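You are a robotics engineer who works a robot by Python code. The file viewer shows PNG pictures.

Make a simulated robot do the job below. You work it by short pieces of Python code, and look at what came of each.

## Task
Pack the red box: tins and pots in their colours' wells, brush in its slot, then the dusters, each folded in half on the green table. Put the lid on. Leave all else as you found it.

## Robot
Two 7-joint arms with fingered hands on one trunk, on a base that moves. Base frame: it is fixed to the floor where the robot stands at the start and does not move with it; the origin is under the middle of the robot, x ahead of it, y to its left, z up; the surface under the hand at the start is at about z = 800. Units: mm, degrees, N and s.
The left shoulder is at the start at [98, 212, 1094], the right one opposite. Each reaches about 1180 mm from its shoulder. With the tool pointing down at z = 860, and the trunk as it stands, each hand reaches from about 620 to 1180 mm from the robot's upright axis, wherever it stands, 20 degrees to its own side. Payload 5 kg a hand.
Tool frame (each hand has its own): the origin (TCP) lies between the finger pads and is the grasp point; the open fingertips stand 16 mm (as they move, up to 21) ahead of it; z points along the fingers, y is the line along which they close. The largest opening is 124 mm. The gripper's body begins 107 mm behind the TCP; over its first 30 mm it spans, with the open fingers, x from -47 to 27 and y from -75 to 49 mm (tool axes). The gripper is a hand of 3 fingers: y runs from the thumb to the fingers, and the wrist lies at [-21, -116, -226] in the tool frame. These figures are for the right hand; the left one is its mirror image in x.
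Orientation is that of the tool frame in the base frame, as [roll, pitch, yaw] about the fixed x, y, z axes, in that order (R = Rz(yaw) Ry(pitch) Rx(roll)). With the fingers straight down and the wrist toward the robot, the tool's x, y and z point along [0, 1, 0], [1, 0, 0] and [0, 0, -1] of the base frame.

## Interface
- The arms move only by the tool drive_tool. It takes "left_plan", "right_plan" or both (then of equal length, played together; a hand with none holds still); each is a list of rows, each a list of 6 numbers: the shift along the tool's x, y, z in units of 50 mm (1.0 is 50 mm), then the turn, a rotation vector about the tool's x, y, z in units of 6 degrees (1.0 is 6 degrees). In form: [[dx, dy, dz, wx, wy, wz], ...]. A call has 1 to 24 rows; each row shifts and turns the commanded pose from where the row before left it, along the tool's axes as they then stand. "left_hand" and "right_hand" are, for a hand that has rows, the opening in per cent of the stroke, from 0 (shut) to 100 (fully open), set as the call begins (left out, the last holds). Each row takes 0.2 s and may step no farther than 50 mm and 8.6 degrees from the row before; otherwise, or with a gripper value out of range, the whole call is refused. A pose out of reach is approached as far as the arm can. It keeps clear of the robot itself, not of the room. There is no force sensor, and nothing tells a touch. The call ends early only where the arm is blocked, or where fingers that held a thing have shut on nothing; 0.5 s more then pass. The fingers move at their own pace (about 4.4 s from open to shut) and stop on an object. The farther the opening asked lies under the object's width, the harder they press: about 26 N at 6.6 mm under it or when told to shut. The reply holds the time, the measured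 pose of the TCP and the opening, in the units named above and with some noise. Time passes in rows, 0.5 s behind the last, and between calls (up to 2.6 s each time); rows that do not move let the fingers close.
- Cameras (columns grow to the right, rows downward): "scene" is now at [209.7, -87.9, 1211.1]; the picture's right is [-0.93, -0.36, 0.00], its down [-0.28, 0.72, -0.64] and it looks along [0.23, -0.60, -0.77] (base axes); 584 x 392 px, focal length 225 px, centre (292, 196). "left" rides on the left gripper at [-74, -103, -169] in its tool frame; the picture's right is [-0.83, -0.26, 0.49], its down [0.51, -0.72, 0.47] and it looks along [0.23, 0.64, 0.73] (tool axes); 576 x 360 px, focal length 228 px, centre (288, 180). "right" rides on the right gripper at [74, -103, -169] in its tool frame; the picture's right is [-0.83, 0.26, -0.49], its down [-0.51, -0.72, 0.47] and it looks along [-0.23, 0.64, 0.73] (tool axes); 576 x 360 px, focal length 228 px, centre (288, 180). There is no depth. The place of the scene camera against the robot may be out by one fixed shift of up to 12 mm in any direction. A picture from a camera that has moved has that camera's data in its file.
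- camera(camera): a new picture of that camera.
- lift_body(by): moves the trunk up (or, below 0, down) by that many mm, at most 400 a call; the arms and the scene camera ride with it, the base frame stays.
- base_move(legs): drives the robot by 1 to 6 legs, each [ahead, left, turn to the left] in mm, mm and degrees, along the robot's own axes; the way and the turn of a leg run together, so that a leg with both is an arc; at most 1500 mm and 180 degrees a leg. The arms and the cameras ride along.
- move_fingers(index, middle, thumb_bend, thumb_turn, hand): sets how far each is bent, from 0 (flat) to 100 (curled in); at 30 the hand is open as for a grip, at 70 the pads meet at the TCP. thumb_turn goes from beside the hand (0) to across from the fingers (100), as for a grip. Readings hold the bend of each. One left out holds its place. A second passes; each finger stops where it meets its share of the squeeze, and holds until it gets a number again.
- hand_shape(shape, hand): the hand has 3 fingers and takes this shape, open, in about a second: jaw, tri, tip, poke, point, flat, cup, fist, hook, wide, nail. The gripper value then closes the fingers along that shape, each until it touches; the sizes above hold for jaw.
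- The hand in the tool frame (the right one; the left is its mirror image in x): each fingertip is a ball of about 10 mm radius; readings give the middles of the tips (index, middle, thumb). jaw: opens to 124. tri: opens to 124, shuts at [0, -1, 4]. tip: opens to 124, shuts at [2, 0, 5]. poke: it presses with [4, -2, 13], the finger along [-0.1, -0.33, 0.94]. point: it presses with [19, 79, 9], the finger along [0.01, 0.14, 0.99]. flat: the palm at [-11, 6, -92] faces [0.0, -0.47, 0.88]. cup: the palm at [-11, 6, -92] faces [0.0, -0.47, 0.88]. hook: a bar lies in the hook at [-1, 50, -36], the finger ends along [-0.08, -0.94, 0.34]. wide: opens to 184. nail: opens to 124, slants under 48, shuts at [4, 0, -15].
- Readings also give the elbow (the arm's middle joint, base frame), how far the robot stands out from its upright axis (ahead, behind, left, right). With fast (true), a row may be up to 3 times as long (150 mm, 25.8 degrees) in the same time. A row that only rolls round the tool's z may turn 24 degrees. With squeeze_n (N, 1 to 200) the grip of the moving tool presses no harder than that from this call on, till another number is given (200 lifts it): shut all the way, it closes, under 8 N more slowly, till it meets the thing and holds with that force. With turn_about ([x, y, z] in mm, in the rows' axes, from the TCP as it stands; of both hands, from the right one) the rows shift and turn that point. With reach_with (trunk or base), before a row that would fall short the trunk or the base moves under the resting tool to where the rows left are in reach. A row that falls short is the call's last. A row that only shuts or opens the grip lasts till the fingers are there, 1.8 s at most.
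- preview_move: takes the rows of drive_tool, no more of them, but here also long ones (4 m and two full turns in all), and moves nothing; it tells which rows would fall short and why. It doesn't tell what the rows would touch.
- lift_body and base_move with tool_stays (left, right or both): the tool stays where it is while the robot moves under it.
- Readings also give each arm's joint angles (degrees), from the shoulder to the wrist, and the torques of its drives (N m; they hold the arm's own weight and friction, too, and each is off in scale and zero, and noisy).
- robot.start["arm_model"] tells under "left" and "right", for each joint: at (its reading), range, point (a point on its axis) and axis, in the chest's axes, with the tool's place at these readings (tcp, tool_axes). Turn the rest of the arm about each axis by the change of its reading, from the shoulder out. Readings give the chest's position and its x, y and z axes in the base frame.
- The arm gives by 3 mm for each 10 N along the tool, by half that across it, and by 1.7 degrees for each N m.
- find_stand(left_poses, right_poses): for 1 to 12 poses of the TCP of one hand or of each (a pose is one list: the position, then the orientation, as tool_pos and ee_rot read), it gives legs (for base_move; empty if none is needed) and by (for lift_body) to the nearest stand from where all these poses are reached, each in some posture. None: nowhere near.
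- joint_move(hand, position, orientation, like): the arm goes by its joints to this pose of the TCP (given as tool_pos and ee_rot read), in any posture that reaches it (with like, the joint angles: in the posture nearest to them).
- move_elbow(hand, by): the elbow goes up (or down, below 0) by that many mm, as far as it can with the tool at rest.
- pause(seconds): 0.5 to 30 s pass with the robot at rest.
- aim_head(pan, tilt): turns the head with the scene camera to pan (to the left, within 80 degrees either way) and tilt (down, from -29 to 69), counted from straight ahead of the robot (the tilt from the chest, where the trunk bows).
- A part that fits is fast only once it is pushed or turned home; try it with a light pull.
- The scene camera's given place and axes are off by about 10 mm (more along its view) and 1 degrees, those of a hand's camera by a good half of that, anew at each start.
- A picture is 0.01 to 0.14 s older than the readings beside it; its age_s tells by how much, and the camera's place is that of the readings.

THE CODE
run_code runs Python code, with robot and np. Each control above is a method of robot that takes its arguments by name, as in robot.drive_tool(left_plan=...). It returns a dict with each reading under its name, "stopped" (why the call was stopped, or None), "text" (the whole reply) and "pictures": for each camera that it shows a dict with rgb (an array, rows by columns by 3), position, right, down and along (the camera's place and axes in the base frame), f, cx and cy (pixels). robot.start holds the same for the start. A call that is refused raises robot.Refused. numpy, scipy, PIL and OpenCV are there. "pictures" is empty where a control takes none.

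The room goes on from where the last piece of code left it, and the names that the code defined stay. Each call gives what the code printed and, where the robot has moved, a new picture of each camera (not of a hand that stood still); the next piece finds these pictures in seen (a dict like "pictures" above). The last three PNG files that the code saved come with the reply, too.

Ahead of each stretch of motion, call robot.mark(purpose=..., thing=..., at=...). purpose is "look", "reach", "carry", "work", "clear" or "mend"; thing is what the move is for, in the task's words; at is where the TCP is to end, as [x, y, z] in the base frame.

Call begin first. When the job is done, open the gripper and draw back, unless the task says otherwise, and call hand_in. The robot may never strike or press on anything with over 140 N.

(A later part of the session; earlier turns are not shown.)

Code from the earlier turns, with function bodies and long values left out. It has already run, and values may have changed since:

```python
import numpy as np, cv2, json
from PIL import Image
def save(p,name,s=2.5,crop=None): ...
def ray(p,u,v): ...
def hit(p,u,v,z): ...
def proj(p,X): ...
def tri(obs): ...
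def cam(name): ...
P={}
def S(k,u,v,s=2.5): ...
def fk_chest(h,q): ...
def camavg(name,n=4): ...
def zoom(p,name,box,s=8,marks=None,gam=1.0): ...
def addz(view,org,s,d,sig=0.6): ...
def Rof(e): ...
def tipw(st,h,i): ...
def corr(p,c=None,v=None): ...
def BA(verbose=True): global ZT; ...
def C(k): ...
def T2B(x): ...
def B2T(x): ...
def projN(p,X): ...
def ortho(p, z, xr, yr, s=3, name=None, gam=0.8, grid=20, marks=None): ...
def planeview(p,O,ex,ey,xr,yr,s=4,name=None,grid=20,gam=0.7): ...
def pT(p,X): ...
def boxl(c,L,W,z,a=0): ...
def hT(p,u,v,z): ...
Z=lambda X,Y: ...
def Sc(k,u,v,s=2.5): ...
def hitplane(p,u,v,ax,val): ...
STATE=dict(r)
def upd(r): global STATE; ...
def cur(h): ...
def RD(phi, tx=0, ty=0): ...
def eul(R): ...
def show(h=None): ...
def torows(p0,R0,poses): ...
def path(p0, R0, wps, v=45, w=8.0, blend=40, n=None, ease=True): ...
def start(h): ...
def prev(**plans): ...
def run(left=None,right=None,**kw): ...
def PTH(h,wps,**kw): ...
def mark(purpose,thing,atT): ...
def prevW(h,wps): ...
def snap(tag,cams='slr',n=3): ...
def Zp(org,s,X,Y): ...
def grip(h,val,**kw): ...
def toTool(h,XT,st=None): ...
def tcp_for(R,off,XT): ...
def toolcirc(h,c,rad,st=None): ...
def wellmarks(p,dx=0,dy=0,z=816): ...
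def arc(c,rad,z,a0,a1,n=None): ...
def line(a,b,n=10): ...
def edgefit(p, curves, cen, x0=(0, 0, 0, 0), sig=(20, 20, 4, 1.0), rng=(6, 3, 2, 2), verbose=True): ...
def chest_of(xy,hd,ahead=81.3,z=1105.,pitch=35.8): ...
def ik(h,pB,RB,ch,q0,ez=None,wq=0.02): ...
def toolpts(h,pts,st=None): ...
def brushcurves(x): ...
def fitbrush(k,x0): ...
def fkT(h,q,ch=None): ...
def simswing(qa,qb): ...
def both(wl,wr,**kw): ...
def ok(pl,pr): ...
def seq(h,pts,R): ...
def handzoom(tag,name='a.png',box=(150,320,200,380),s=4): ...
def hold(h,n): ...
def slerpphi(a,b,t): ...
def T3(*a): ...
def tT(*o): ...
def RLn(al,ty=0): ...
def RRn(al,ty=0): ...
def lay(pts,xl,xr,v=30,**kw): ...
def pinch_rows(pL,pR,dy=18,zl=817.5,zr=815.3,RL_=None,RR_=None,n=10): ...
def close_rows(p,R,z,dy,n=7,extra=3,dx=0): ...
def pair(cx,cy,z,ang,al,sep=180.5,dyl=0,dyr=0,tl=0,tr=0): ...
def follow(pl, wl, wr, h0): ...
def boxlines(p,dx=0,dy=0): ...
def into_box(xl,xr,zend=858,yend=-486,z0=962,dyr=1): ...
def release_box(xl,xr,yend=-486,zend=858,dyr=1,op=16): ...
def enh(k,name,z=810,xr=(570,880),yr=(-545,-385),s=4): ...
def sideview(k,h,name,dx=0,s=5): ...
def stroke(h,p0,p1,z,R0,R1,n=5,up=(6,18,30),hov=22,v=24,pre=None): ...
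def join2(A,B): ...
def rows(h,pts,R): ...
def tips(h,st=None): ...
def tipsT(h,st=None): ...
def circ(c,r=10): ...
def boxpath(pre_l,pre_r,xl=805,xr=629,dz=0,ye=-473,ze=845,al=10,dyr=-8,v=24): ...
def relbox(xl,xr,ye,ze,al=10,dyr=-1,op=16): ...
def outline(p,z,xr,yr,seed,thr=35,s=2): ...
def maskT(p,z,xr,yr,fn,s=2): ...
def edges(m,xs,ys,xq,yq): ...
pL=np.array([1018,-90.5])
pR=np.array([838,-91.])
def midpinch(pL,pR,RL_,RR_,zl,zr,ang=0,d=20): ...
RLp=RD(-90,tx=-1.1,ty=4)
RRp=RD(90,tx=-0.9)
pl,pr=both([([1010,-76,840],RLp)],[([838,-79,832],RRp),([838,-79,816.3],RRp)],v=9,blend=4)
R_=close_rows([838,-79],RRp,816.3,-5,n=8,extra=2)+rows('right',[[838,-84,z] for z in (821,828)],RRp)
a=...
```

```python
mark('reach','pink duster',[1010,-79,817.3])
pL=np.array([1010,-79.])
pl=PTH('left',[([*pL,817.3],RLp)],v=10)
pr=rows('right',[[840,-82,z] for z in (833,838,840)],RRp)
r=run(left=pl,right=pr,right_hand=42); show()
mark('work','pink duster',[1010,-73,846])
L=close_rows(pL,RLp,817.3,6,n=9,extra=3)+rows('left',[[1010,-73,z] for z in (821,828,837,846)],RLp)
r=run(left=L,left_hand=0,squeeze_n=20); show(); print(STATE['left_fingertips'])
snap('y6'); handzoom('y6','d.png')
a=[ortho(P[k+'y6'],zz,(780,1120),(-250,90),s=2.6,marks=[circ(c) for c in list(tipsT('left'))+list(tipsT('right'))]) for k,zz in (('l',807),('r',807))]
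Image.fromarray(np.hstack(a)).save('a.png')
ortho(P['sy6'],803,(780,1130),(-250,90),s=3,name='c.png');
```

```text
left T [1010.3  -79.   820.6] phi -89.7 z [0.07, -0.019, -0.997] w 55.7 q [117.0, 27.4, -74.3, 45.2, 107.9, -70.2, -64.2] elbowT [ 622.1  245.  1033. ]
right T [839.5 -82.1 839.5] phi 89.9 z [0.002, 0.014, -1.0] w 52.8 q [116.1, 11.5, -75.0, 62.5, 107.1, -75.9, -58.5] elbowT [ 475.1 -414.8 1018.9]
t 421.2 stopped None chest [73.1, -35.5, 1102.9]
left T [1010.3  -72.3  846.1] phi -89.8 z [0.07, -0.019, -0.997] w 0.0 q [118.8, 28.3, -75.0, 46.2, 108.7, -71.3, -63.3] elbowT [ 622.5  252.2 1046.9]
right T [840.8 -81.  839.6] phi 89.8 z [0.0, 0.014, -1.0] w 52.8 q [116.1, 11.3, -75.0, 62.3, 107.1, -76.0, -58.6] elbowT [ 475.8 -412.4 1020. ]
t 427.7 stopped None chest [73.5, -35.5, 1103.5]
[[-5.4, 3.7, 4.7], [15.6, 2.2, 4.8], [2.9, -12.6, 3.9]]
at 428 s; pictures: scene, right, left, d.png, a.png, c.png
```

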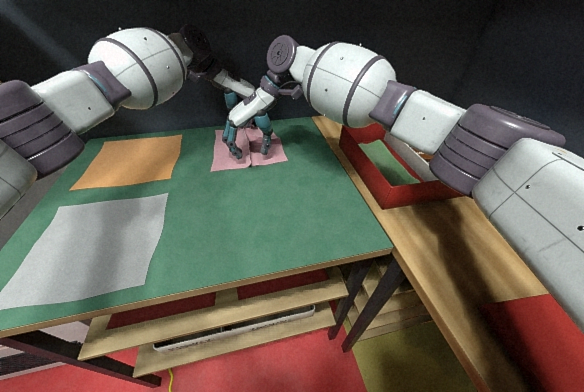

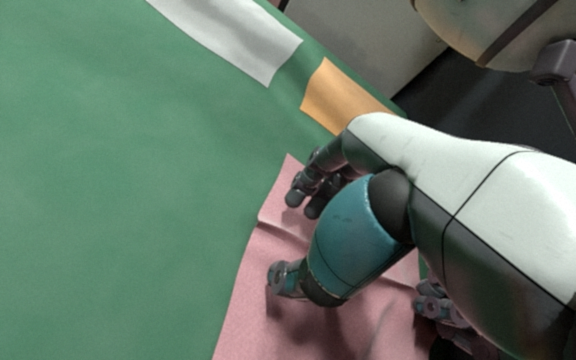

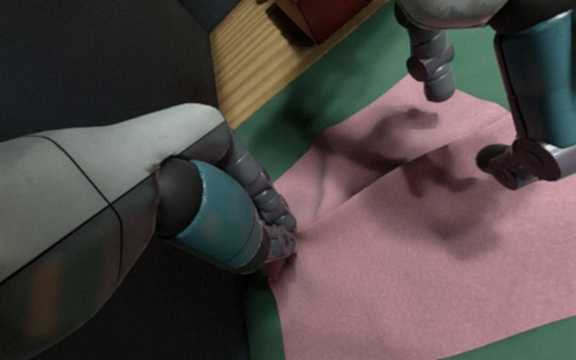

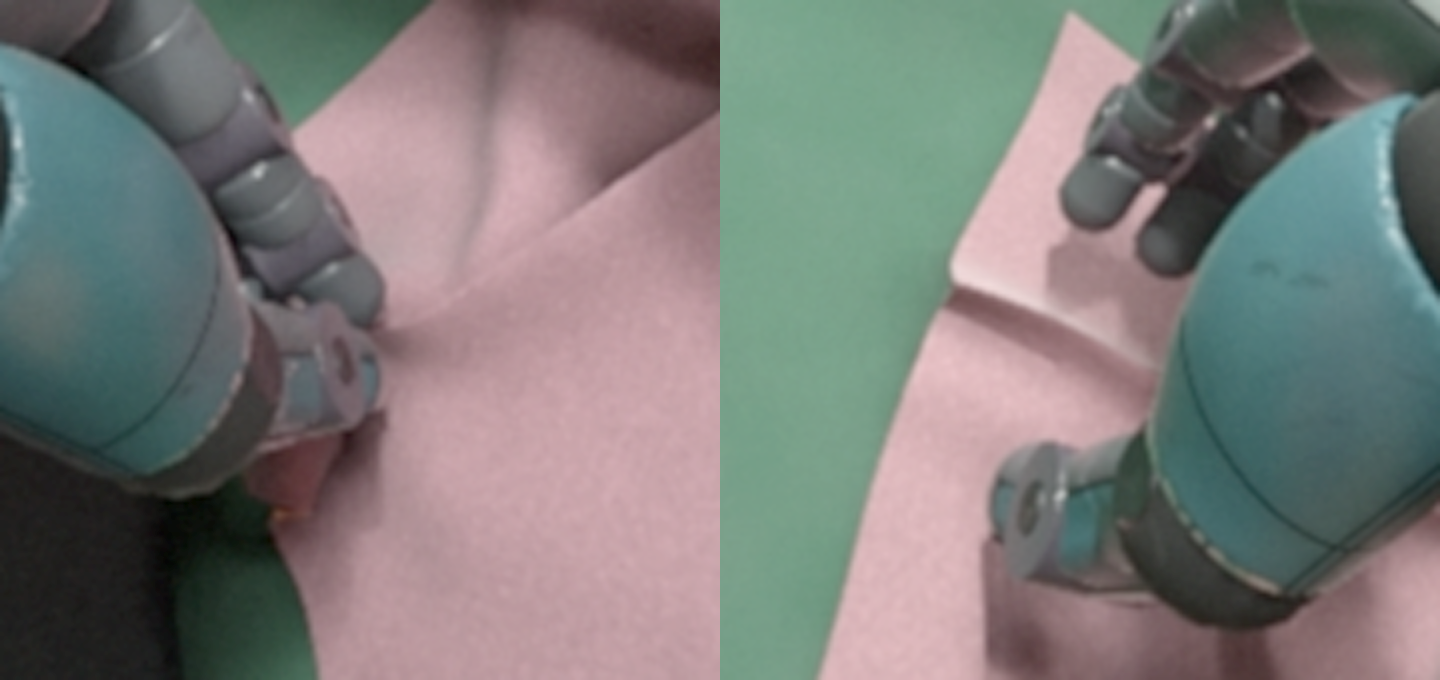

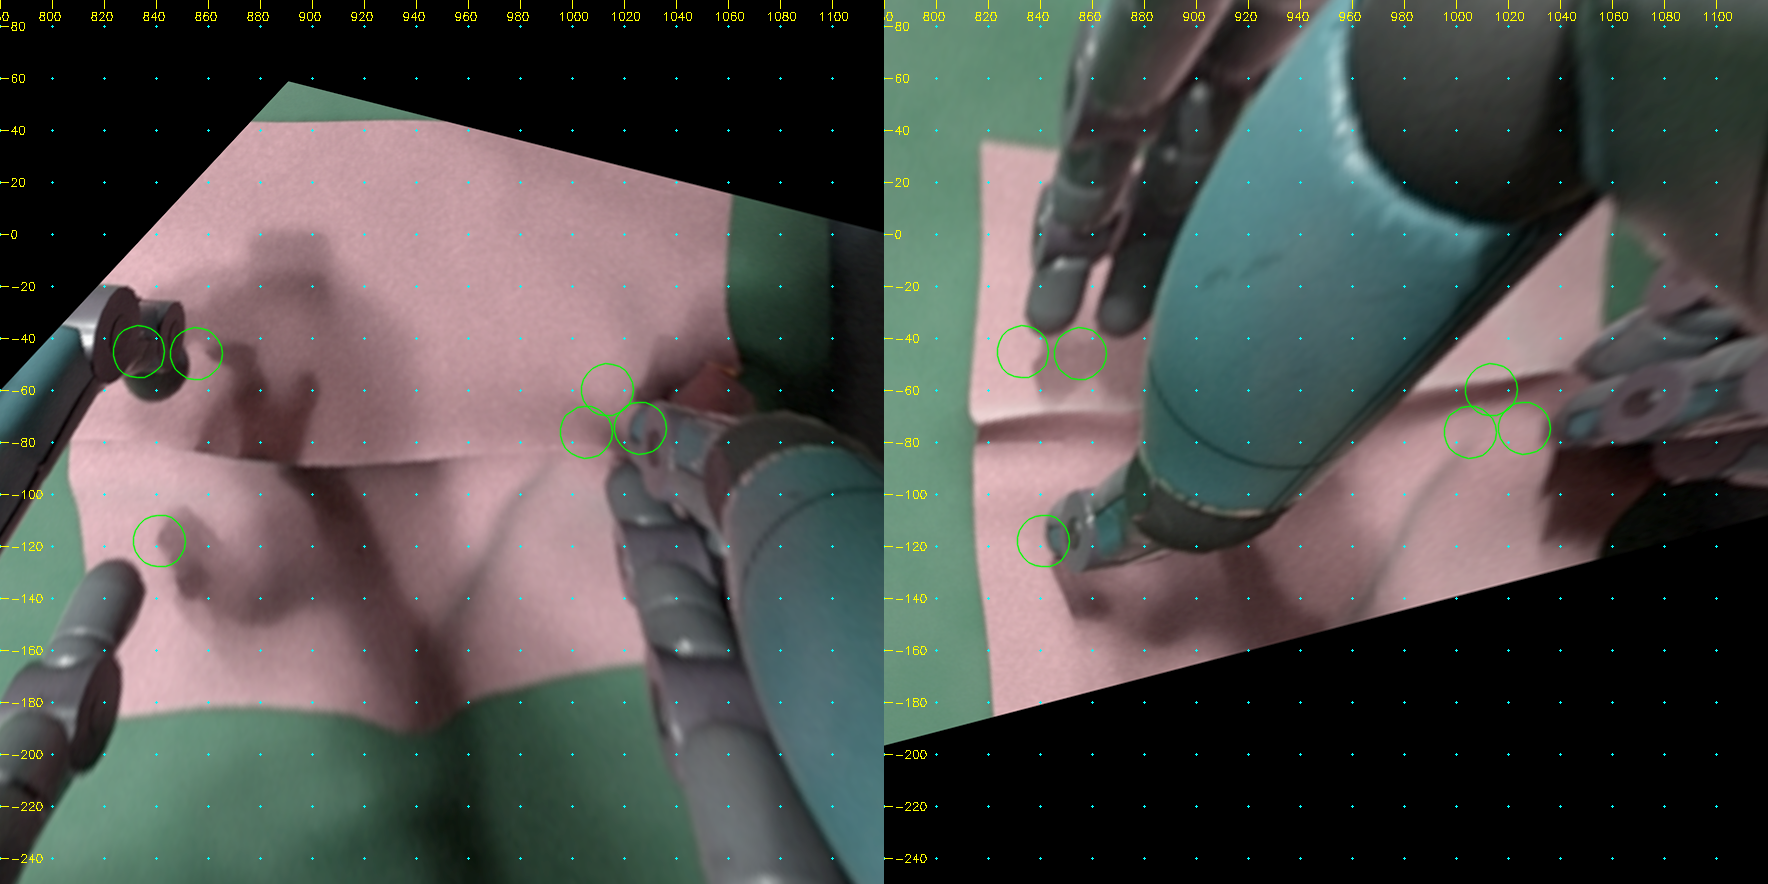

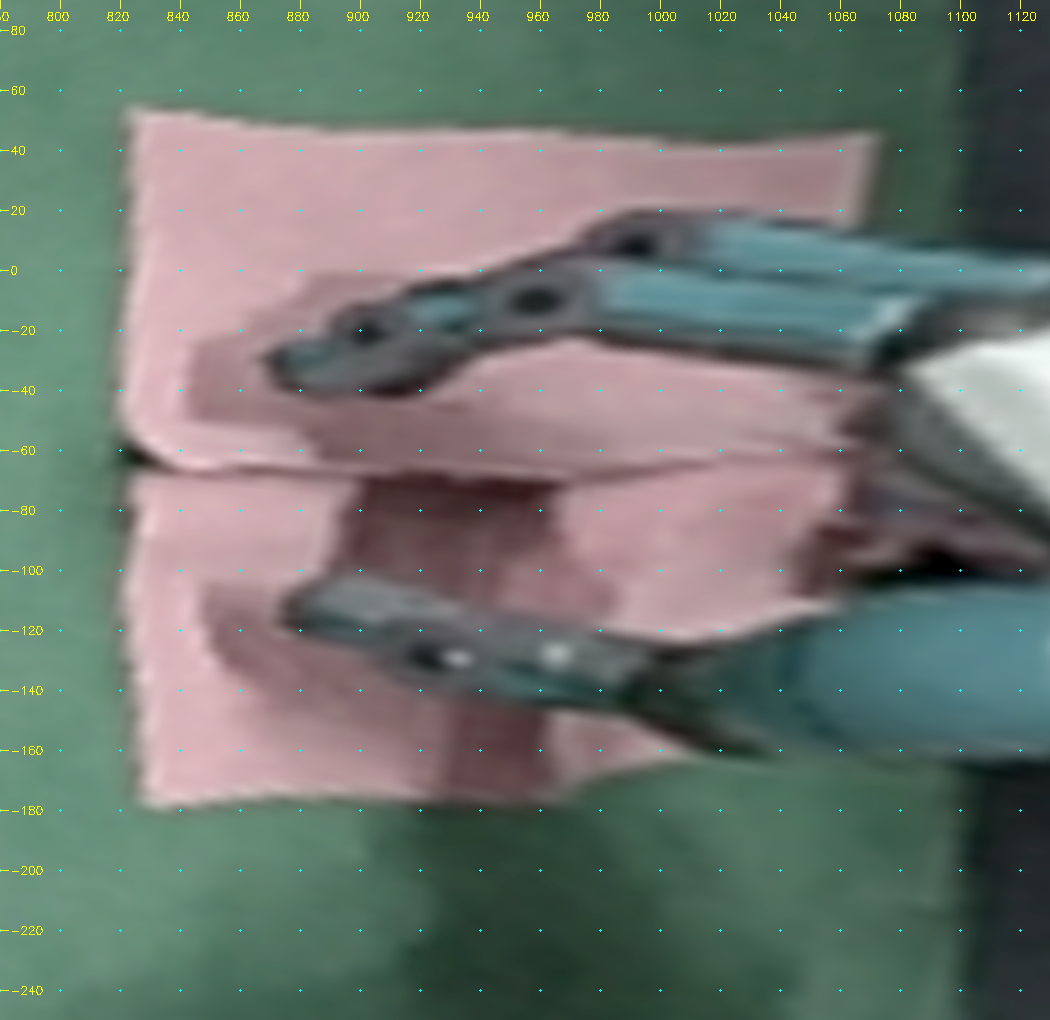

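```python
pL=np.array([1010,-68.5]); pR=np.array([840,-77.5])
mark('reach','pink duster',[*pL,817.3])
L=rows('left',[[1010,-72,844],[1010,-71,842],[1010,-70,840],[1010,-69,838],[1010,-68.5,836],[1010,-68.5,832],[1010,-68.5,825],[1010,-68.5,819],[*pL,817.3]],RLp)
R_=PTH('right',[([*pR,815.3],RRp)],v=10,n=9)
r=run(left=L,right=R_,left_hand=34,right_hand=38); show()
snap('y7'); handzoom('y7','a.png')
mark('work','pink duster',[*pL,850])
L=close_rows(pL,RLp,817.3,3,n=8,extra=3)+rows('left',[[1010,-65.5,z] for z in (821,828,838,850)],RLp)
R_=close_rows(pR,RRp,815.3,5,n=8,extra=3)+rows('right',[[840,-72.5,z] for z in (819,827,838,850)],RRp)
r=run(left=L,right=R_,left_hand=0,right_hand=0,squeeze_n=20); show(); print(STATE['left_fingertips'],STATE['right_fingertips'])
snap('y8'); handzoom('y8','d.png')
ortho(P['sy8'],803,(780,1130),(-250,90),s=3,name='c.png');
```

```text
left T [1009.8  -68.7  821. ] phi -89.8 z [0.072, -0.017, -0.997] w 43.2 q [116.9, 28.3, -74.3, 45.8, 108.1, -70.3, -64.5] elbowT [ 621.7  251.9 1032.9]
right T [840.2 -77.6 819.6] phi 89.9 z [0.002, 0.009, -1.0] w 45.5 q [114.7, 10.8, -75.2, 61.9, 105.9, -75.2, -59.1] elbowT [ 474.9 -408.5 1009. ]
t 429.8 stopped None chest [72.2, -35.3, 1103.7]
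left T [1010.   -64.9  849.9] phi -89.8 z [0.07, -0.019, -0.997] w 0.0 q [118.5, 29.0, -73.6, 46.7, 107.8, -72.1, -63.2] elbowT [ 621.7  257.  1046. ]
right T [840.9 -72.2 849.5] phi 89.8 z [0.0, 0.014, -1.0] w 0.0 q [116.7, 10.6, -74.9, 62.2, 107.1, -76.2, -57.7] elbowT [ 477.9 -408.  1024.9]
t 435.9 stopped None chest [73.5, -35.5, 1103.7]
[[-8.5, 1.1, 5.2], [15.3, 1.7, 4.4], [1.1, -15.7, 5.9]] [[7.4, 7.1, 3.7], [-16.3, 3.2, 4.9], [-1.5, -11.3, 4.3]]
at 436 s; pictures: scene, right, left, a.png, d.png, c.png
```

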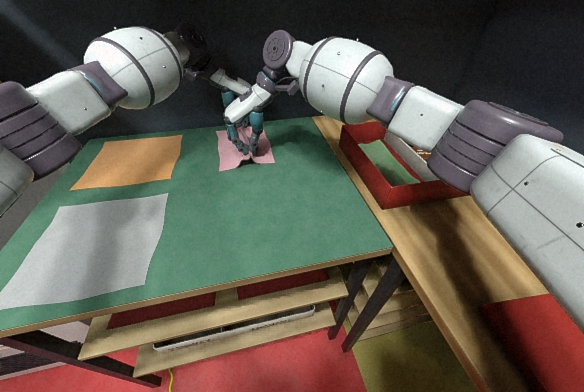

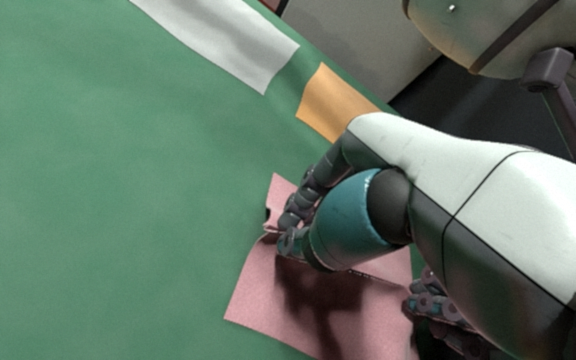

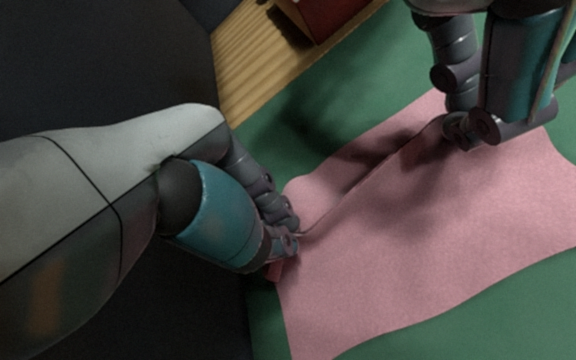

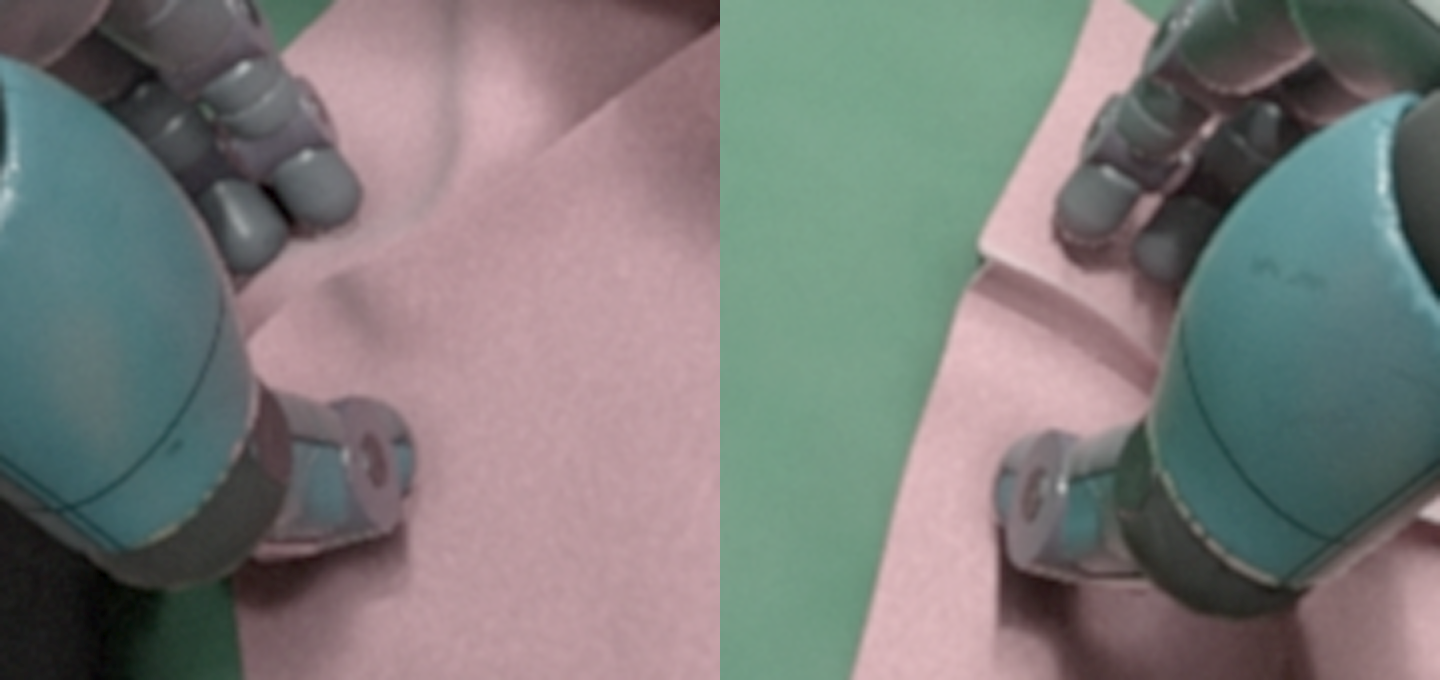

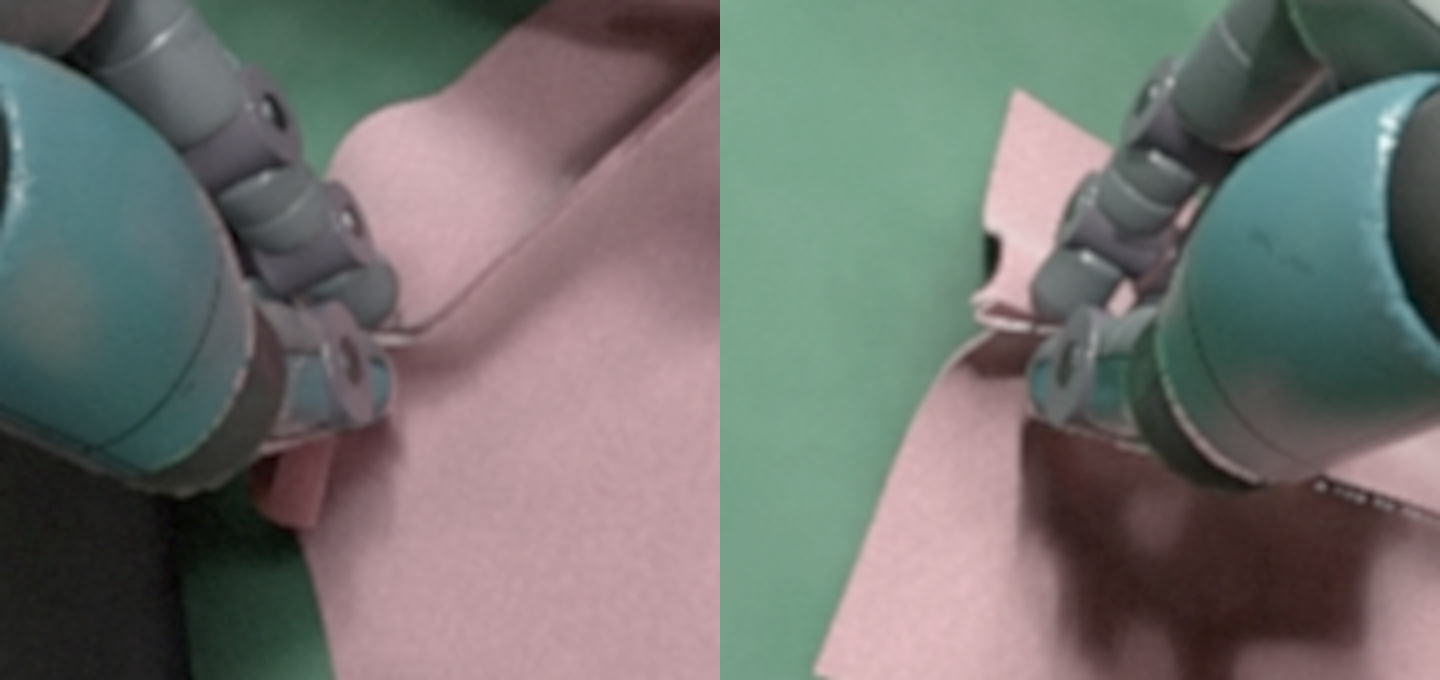

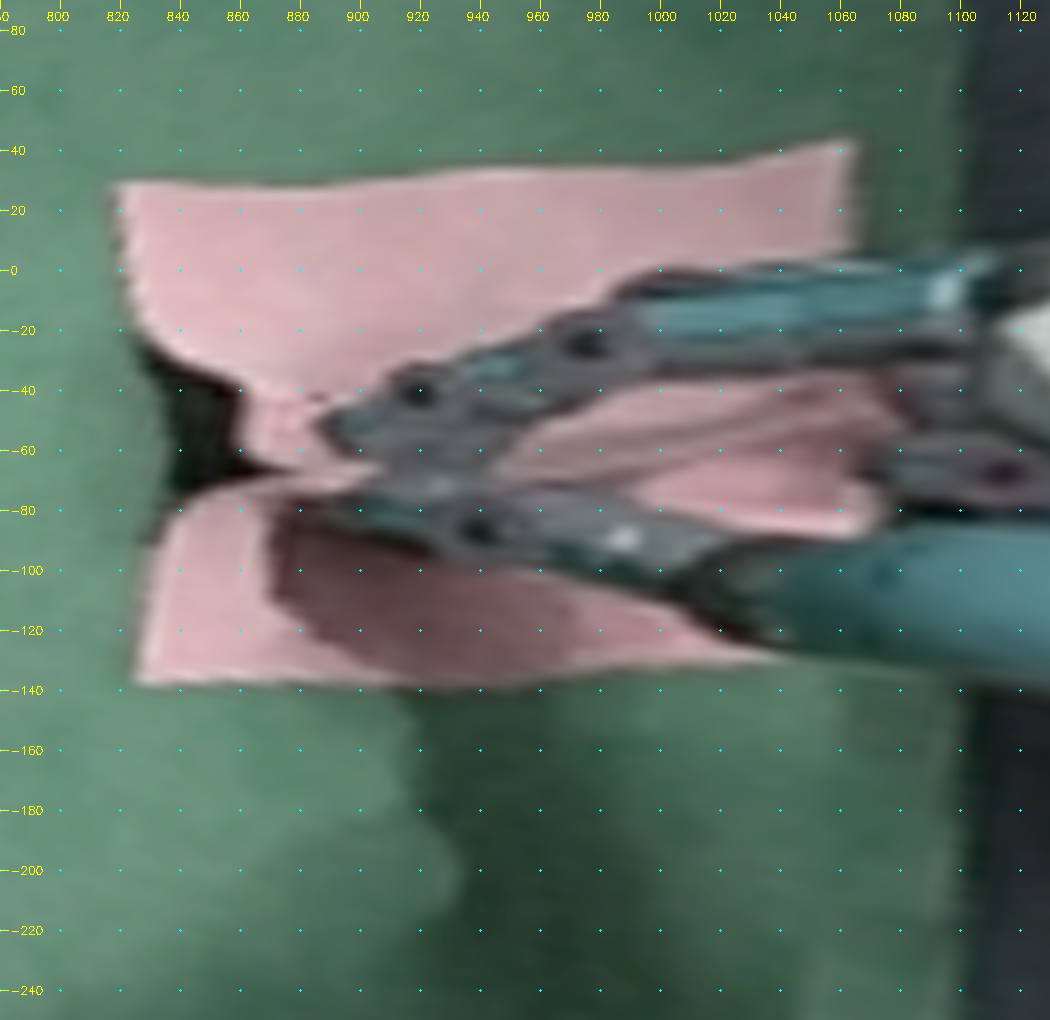

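```python
xl,xr=792,623
mark('work','pink duster',[xl,50,970])
wl=[([1004,-62,925],RD(-90,ty=4)),([950,-30,968],RD(-90,ty=3)),([xl,50,970],RLn(0))]
wr=[([835,-69,925],RRn(0)),([781,-37,968],RRn(0)),([xr,43,970],RRn(0))]
pl,pr=both(wl,wr,v=26,blend=30)
print(len(pl),ok(pl,pr), [round(float(np.linalg.norm(a[0]-b[0])),1) for a,b in zip(pl,pr)])
r=run(left=pl,right=pr); show()
snap('y9')
zoom(P['sy9'],'a.png',(130,80,300,240),s=6,gam=0.8)
zoom(P['ly9'],'c.png',(230,90,560,320),s=4,gam=0.8)
zoom(P['ry9'],'d.png',(200,200,470,360),s=5,gam=0.7)
```

```text
14 True [170.0, 169.7, 169.4, 169.2, 169.2, 169.2, 169.2, 169.2, 169.2, 169.2, 169.2, 169.2, 169.1, 169.1]
left T [791.8  51.2 970.9] phi -90.1 z [0.003, 0.003, -1.0] w 0.0 q [123.2, 58.9, -73.4, 95.9, 112.4, -74.9, -38.2] elbowT [ 522.2  481.6 1086.9]
right T [623.8  42.8 968.8] phi 90.0 z [0.003, -0.002, -1.0] w 0.0 q [124.0, 17.3, -75.0, 102.1, 104.1, -69.8, -21.6] elbowT [ 459.7 -459.2 1083.9]
t 439.2 stopped None chest [73.8, -35.9, 1102.3]
at 440 s; pictures: scene, right, left, a.png, c.png, d.png
```

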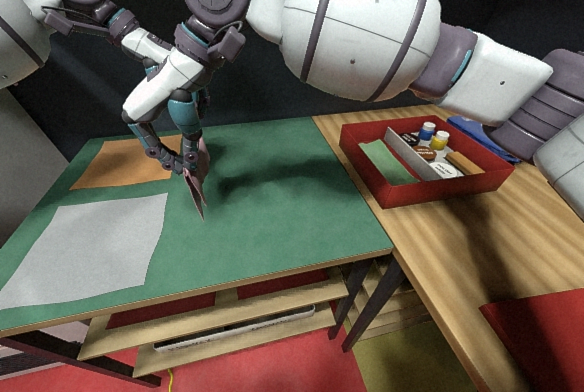

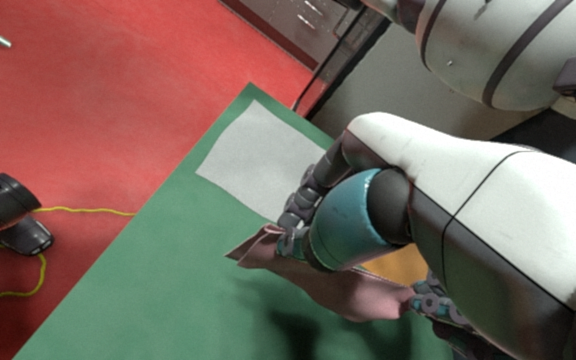

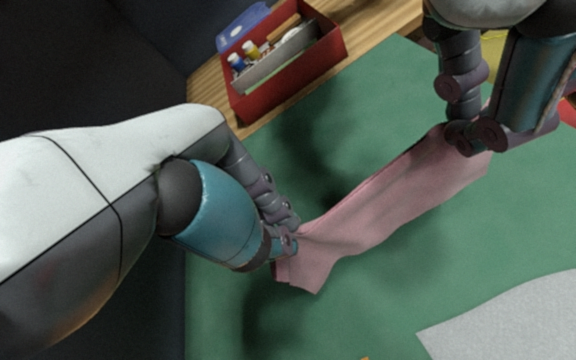

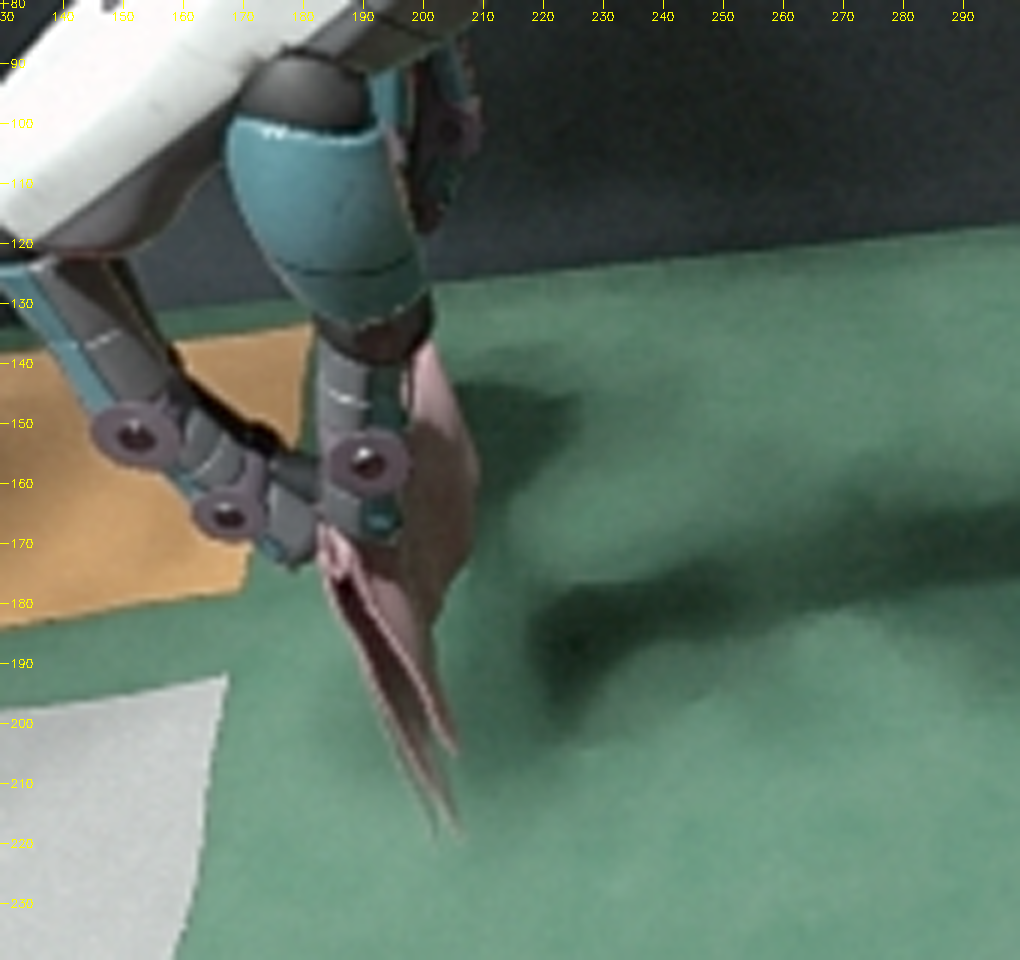

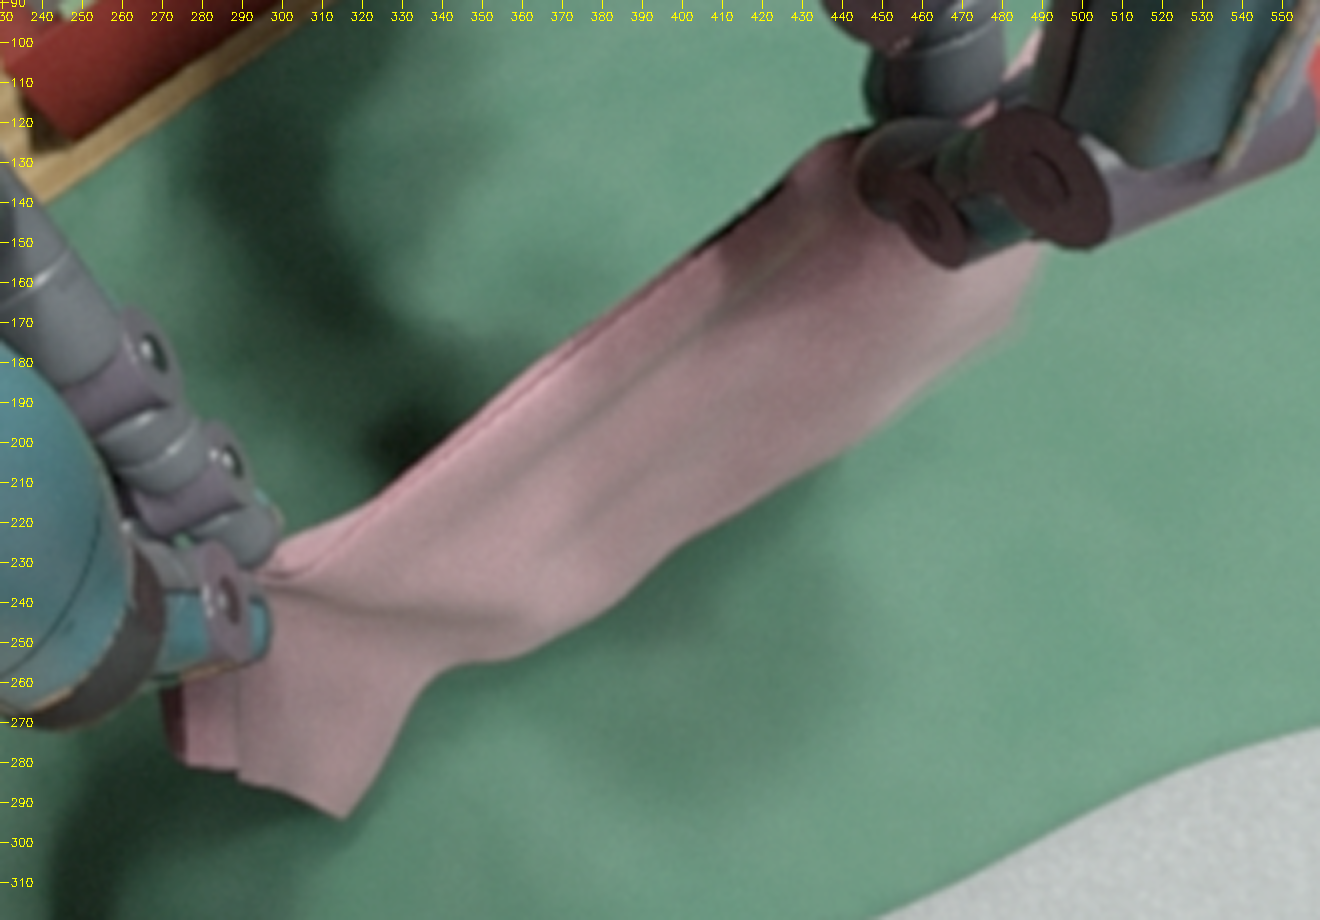

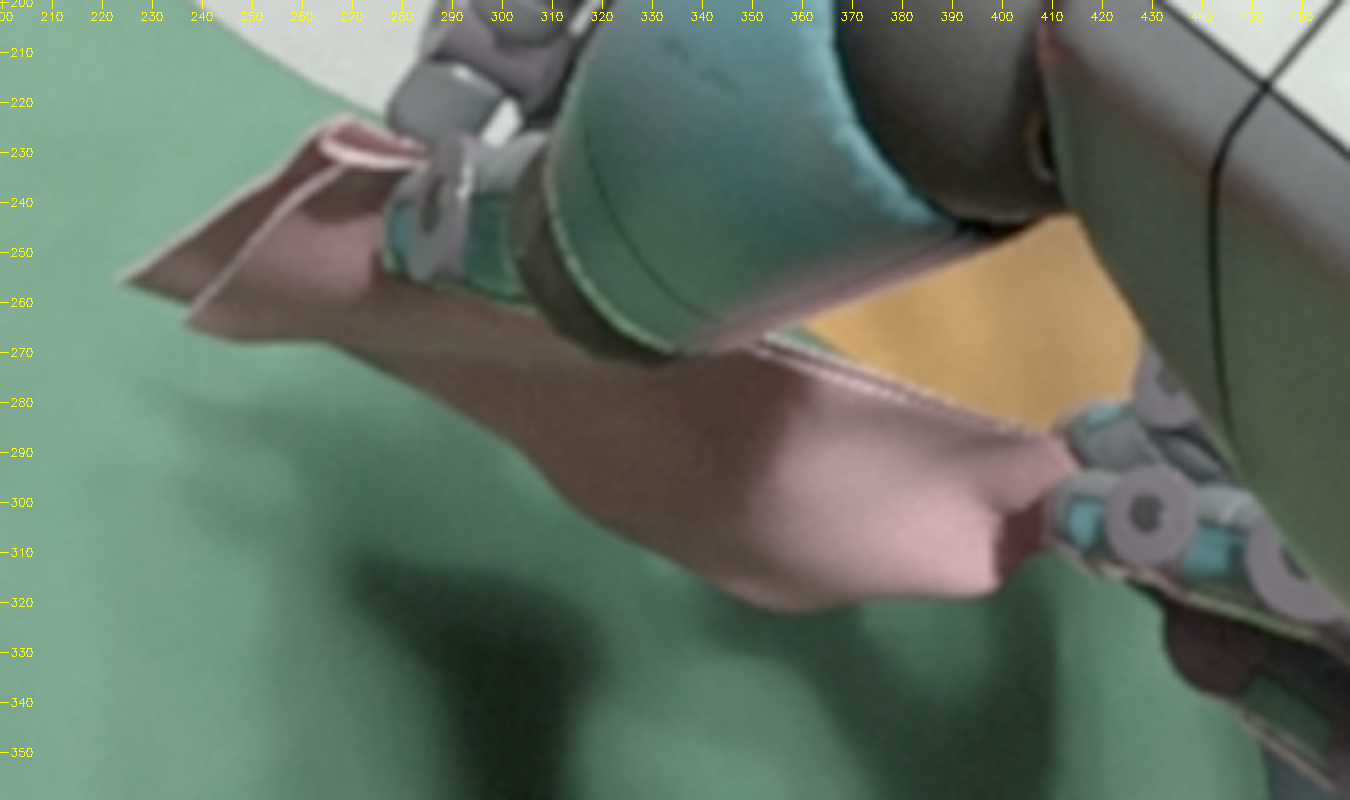

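```python
def lay2(pts,xl,xr,dyr=-7,v=26,blend=20):
    wl=[([xl,y,z],RLn(a)) for y,z,a in pts]; wr=[([xr,y+dyr,z],RRn(a)) for y,z,a in pts]
    return both(wl,wr,v=v,blend=blend)
y0=50
mark('work','pink duster',[xl,y0-270,827])
pts=[(y0-25,938,0),(y0-98,905,7),(y0-180,877,12),(y0-235,851,10),(y0-262,833,3),(y0-270,827,0)]
pl,pr=lay2(pts,xl,xr)
print(len(pl),ok(pl,pr))
r=run(left=pl,right=pr); show()
snap('x1')
def view3(tag,xr_=(560,880),yr_=(-290,-60)):
    a=[ortho(P[k+tag],zz,xr_,yr_,s=2.8) for k,zz in (('s',805),('l',809))]
    Image.fromarray(np.hstack(a)).save('a.png')
    ortho(P['r'+tag],808,xr_,yr_,s=3,name='c.png')
    handzoom(tag,'d.png')
view3('x1')
```

```text
14 True
left T [ 792.4 -219.7  827.2] phi -90.3 z [0.002, -0.002, -1.0] w 0.0 q [116.3, 33.1, -80.2, 86.2, 97.2, -60.0, -26.4] elbowT [ 612.5  290.  1026.9]
right T [ 623.  -226.7  825.6] phi 90.2 z [-0.0, 0.005, -1.0] w 0.0 q [109.2, 43.5, -72.9, 104.8, 107.2, -72.7, -49.1] elbowT [ 302.2 -618.4  994. ]
t 443.3 stopped None chest [73.6, -35.9, 1102.8]
at 443 s; pictures: scene, right, left, a.png, c.png, d.png
```

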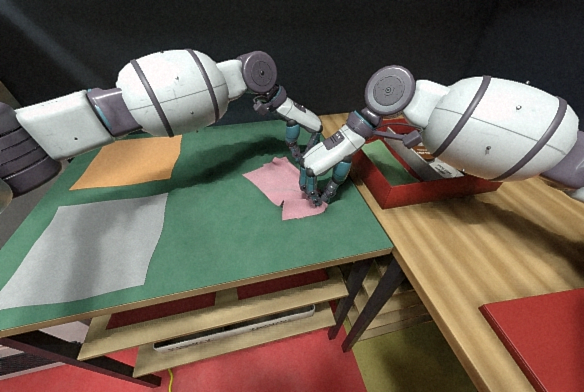

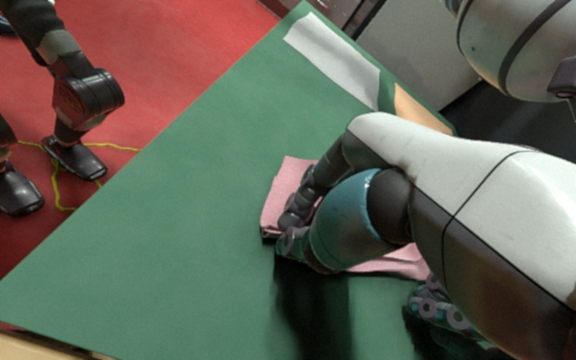

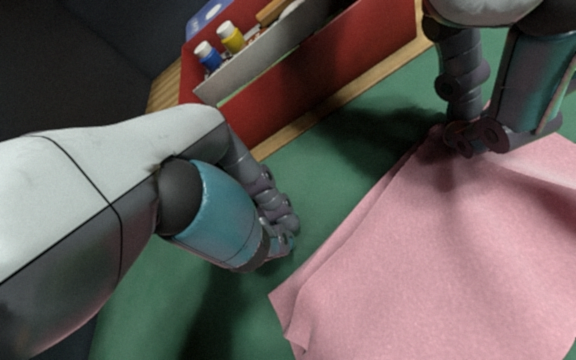

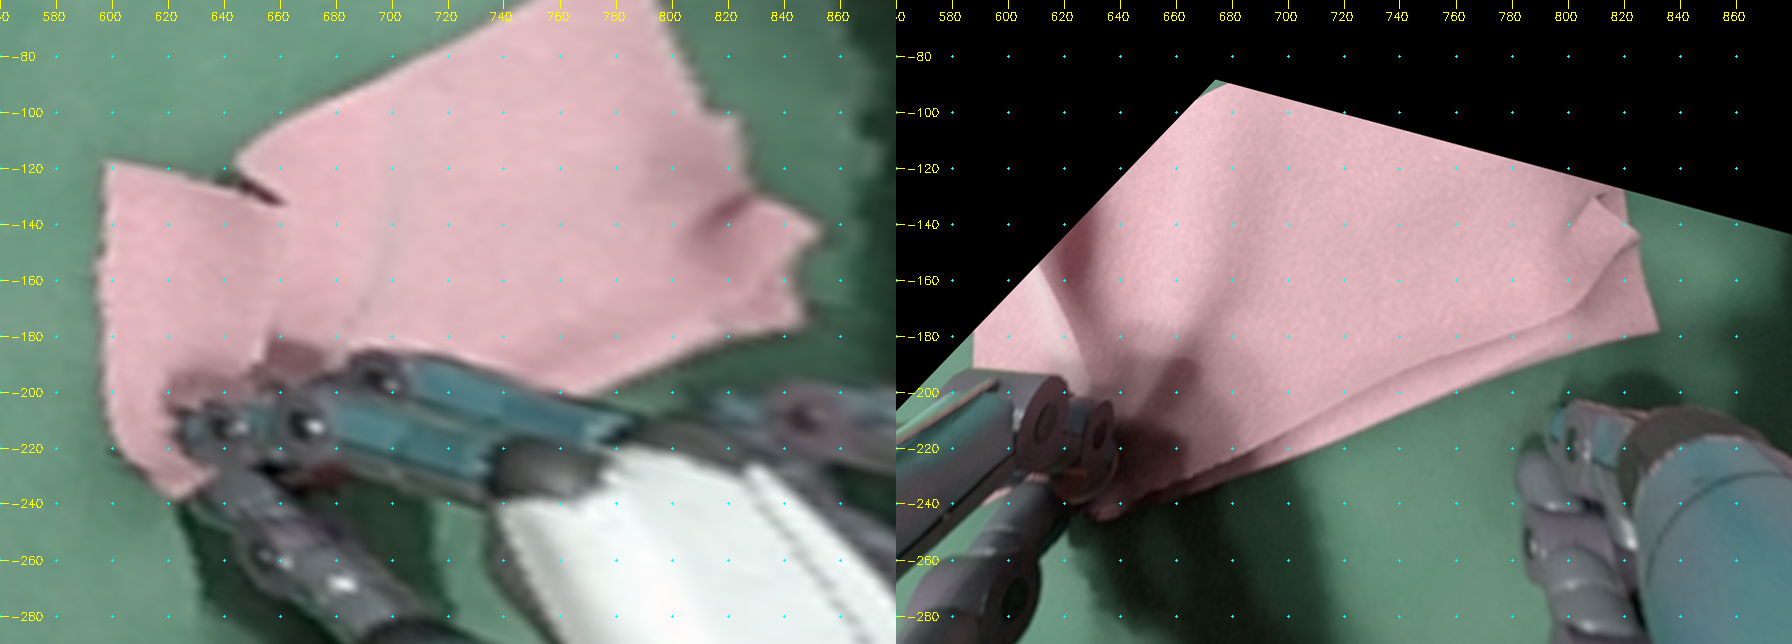

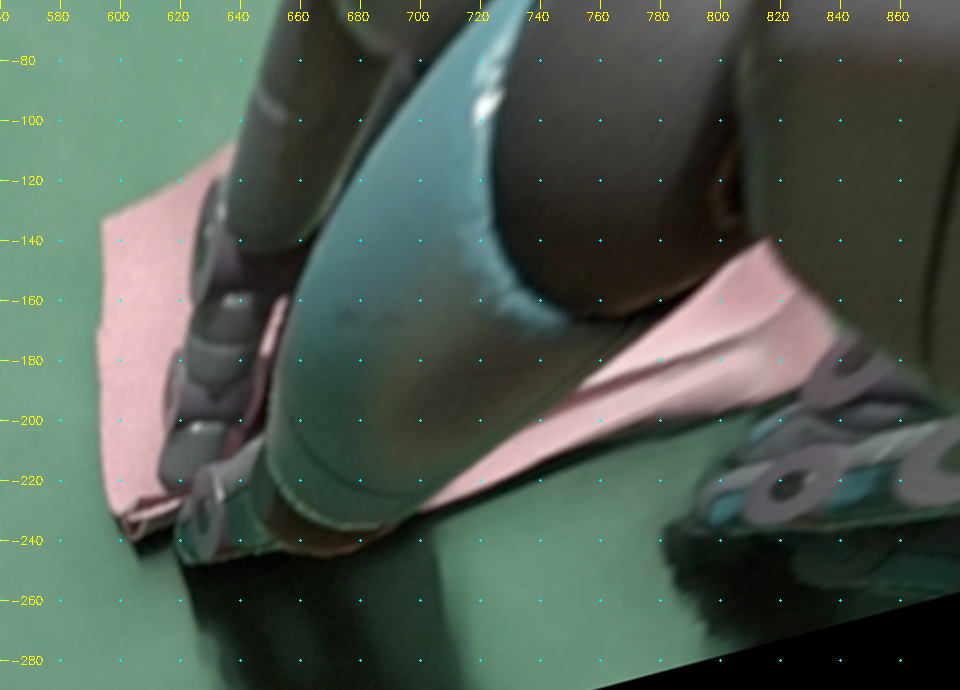

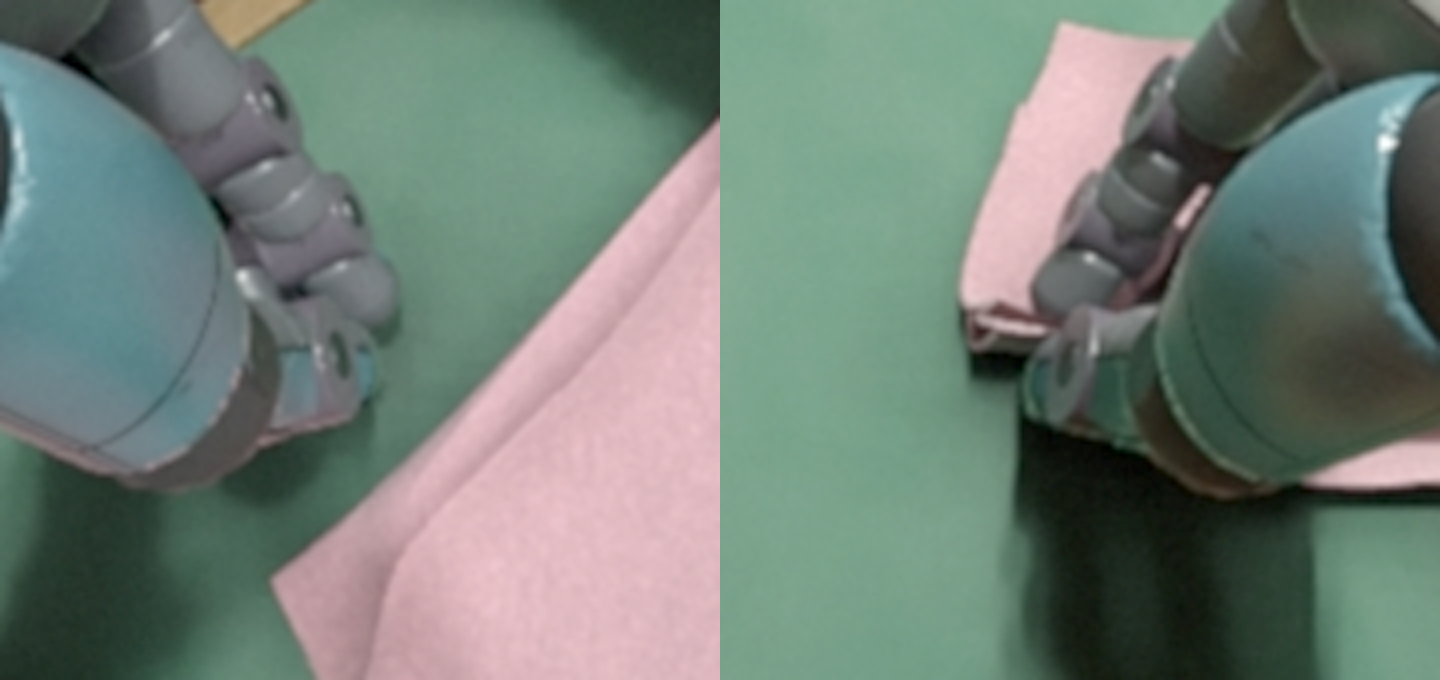

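```python
ortho(P['sx1'],805,(570,890),(-270,-20),s=4,name='a.png')
zoom(P['sx1'],'c.png',(235,140,345,230),s=12,gam=0.9)
zoom(P['lx1'],'d.png',(250,110,576,360),s=4,gam=0.9)
print(STATE['left_fingertips'],STATE['right_fingertips'])
```

```text
[[-10.3, 1.5, 4.1], [14.6, 4.8, 4.6], [3.4, -11.1, 3.3]] [[7.4, 7.1, 3.7], [-16.3, 3.2, 4.9], [-0.5, -11.2, 3.6]]
at 443 s; pictures: a.png, c.png, d.png
```

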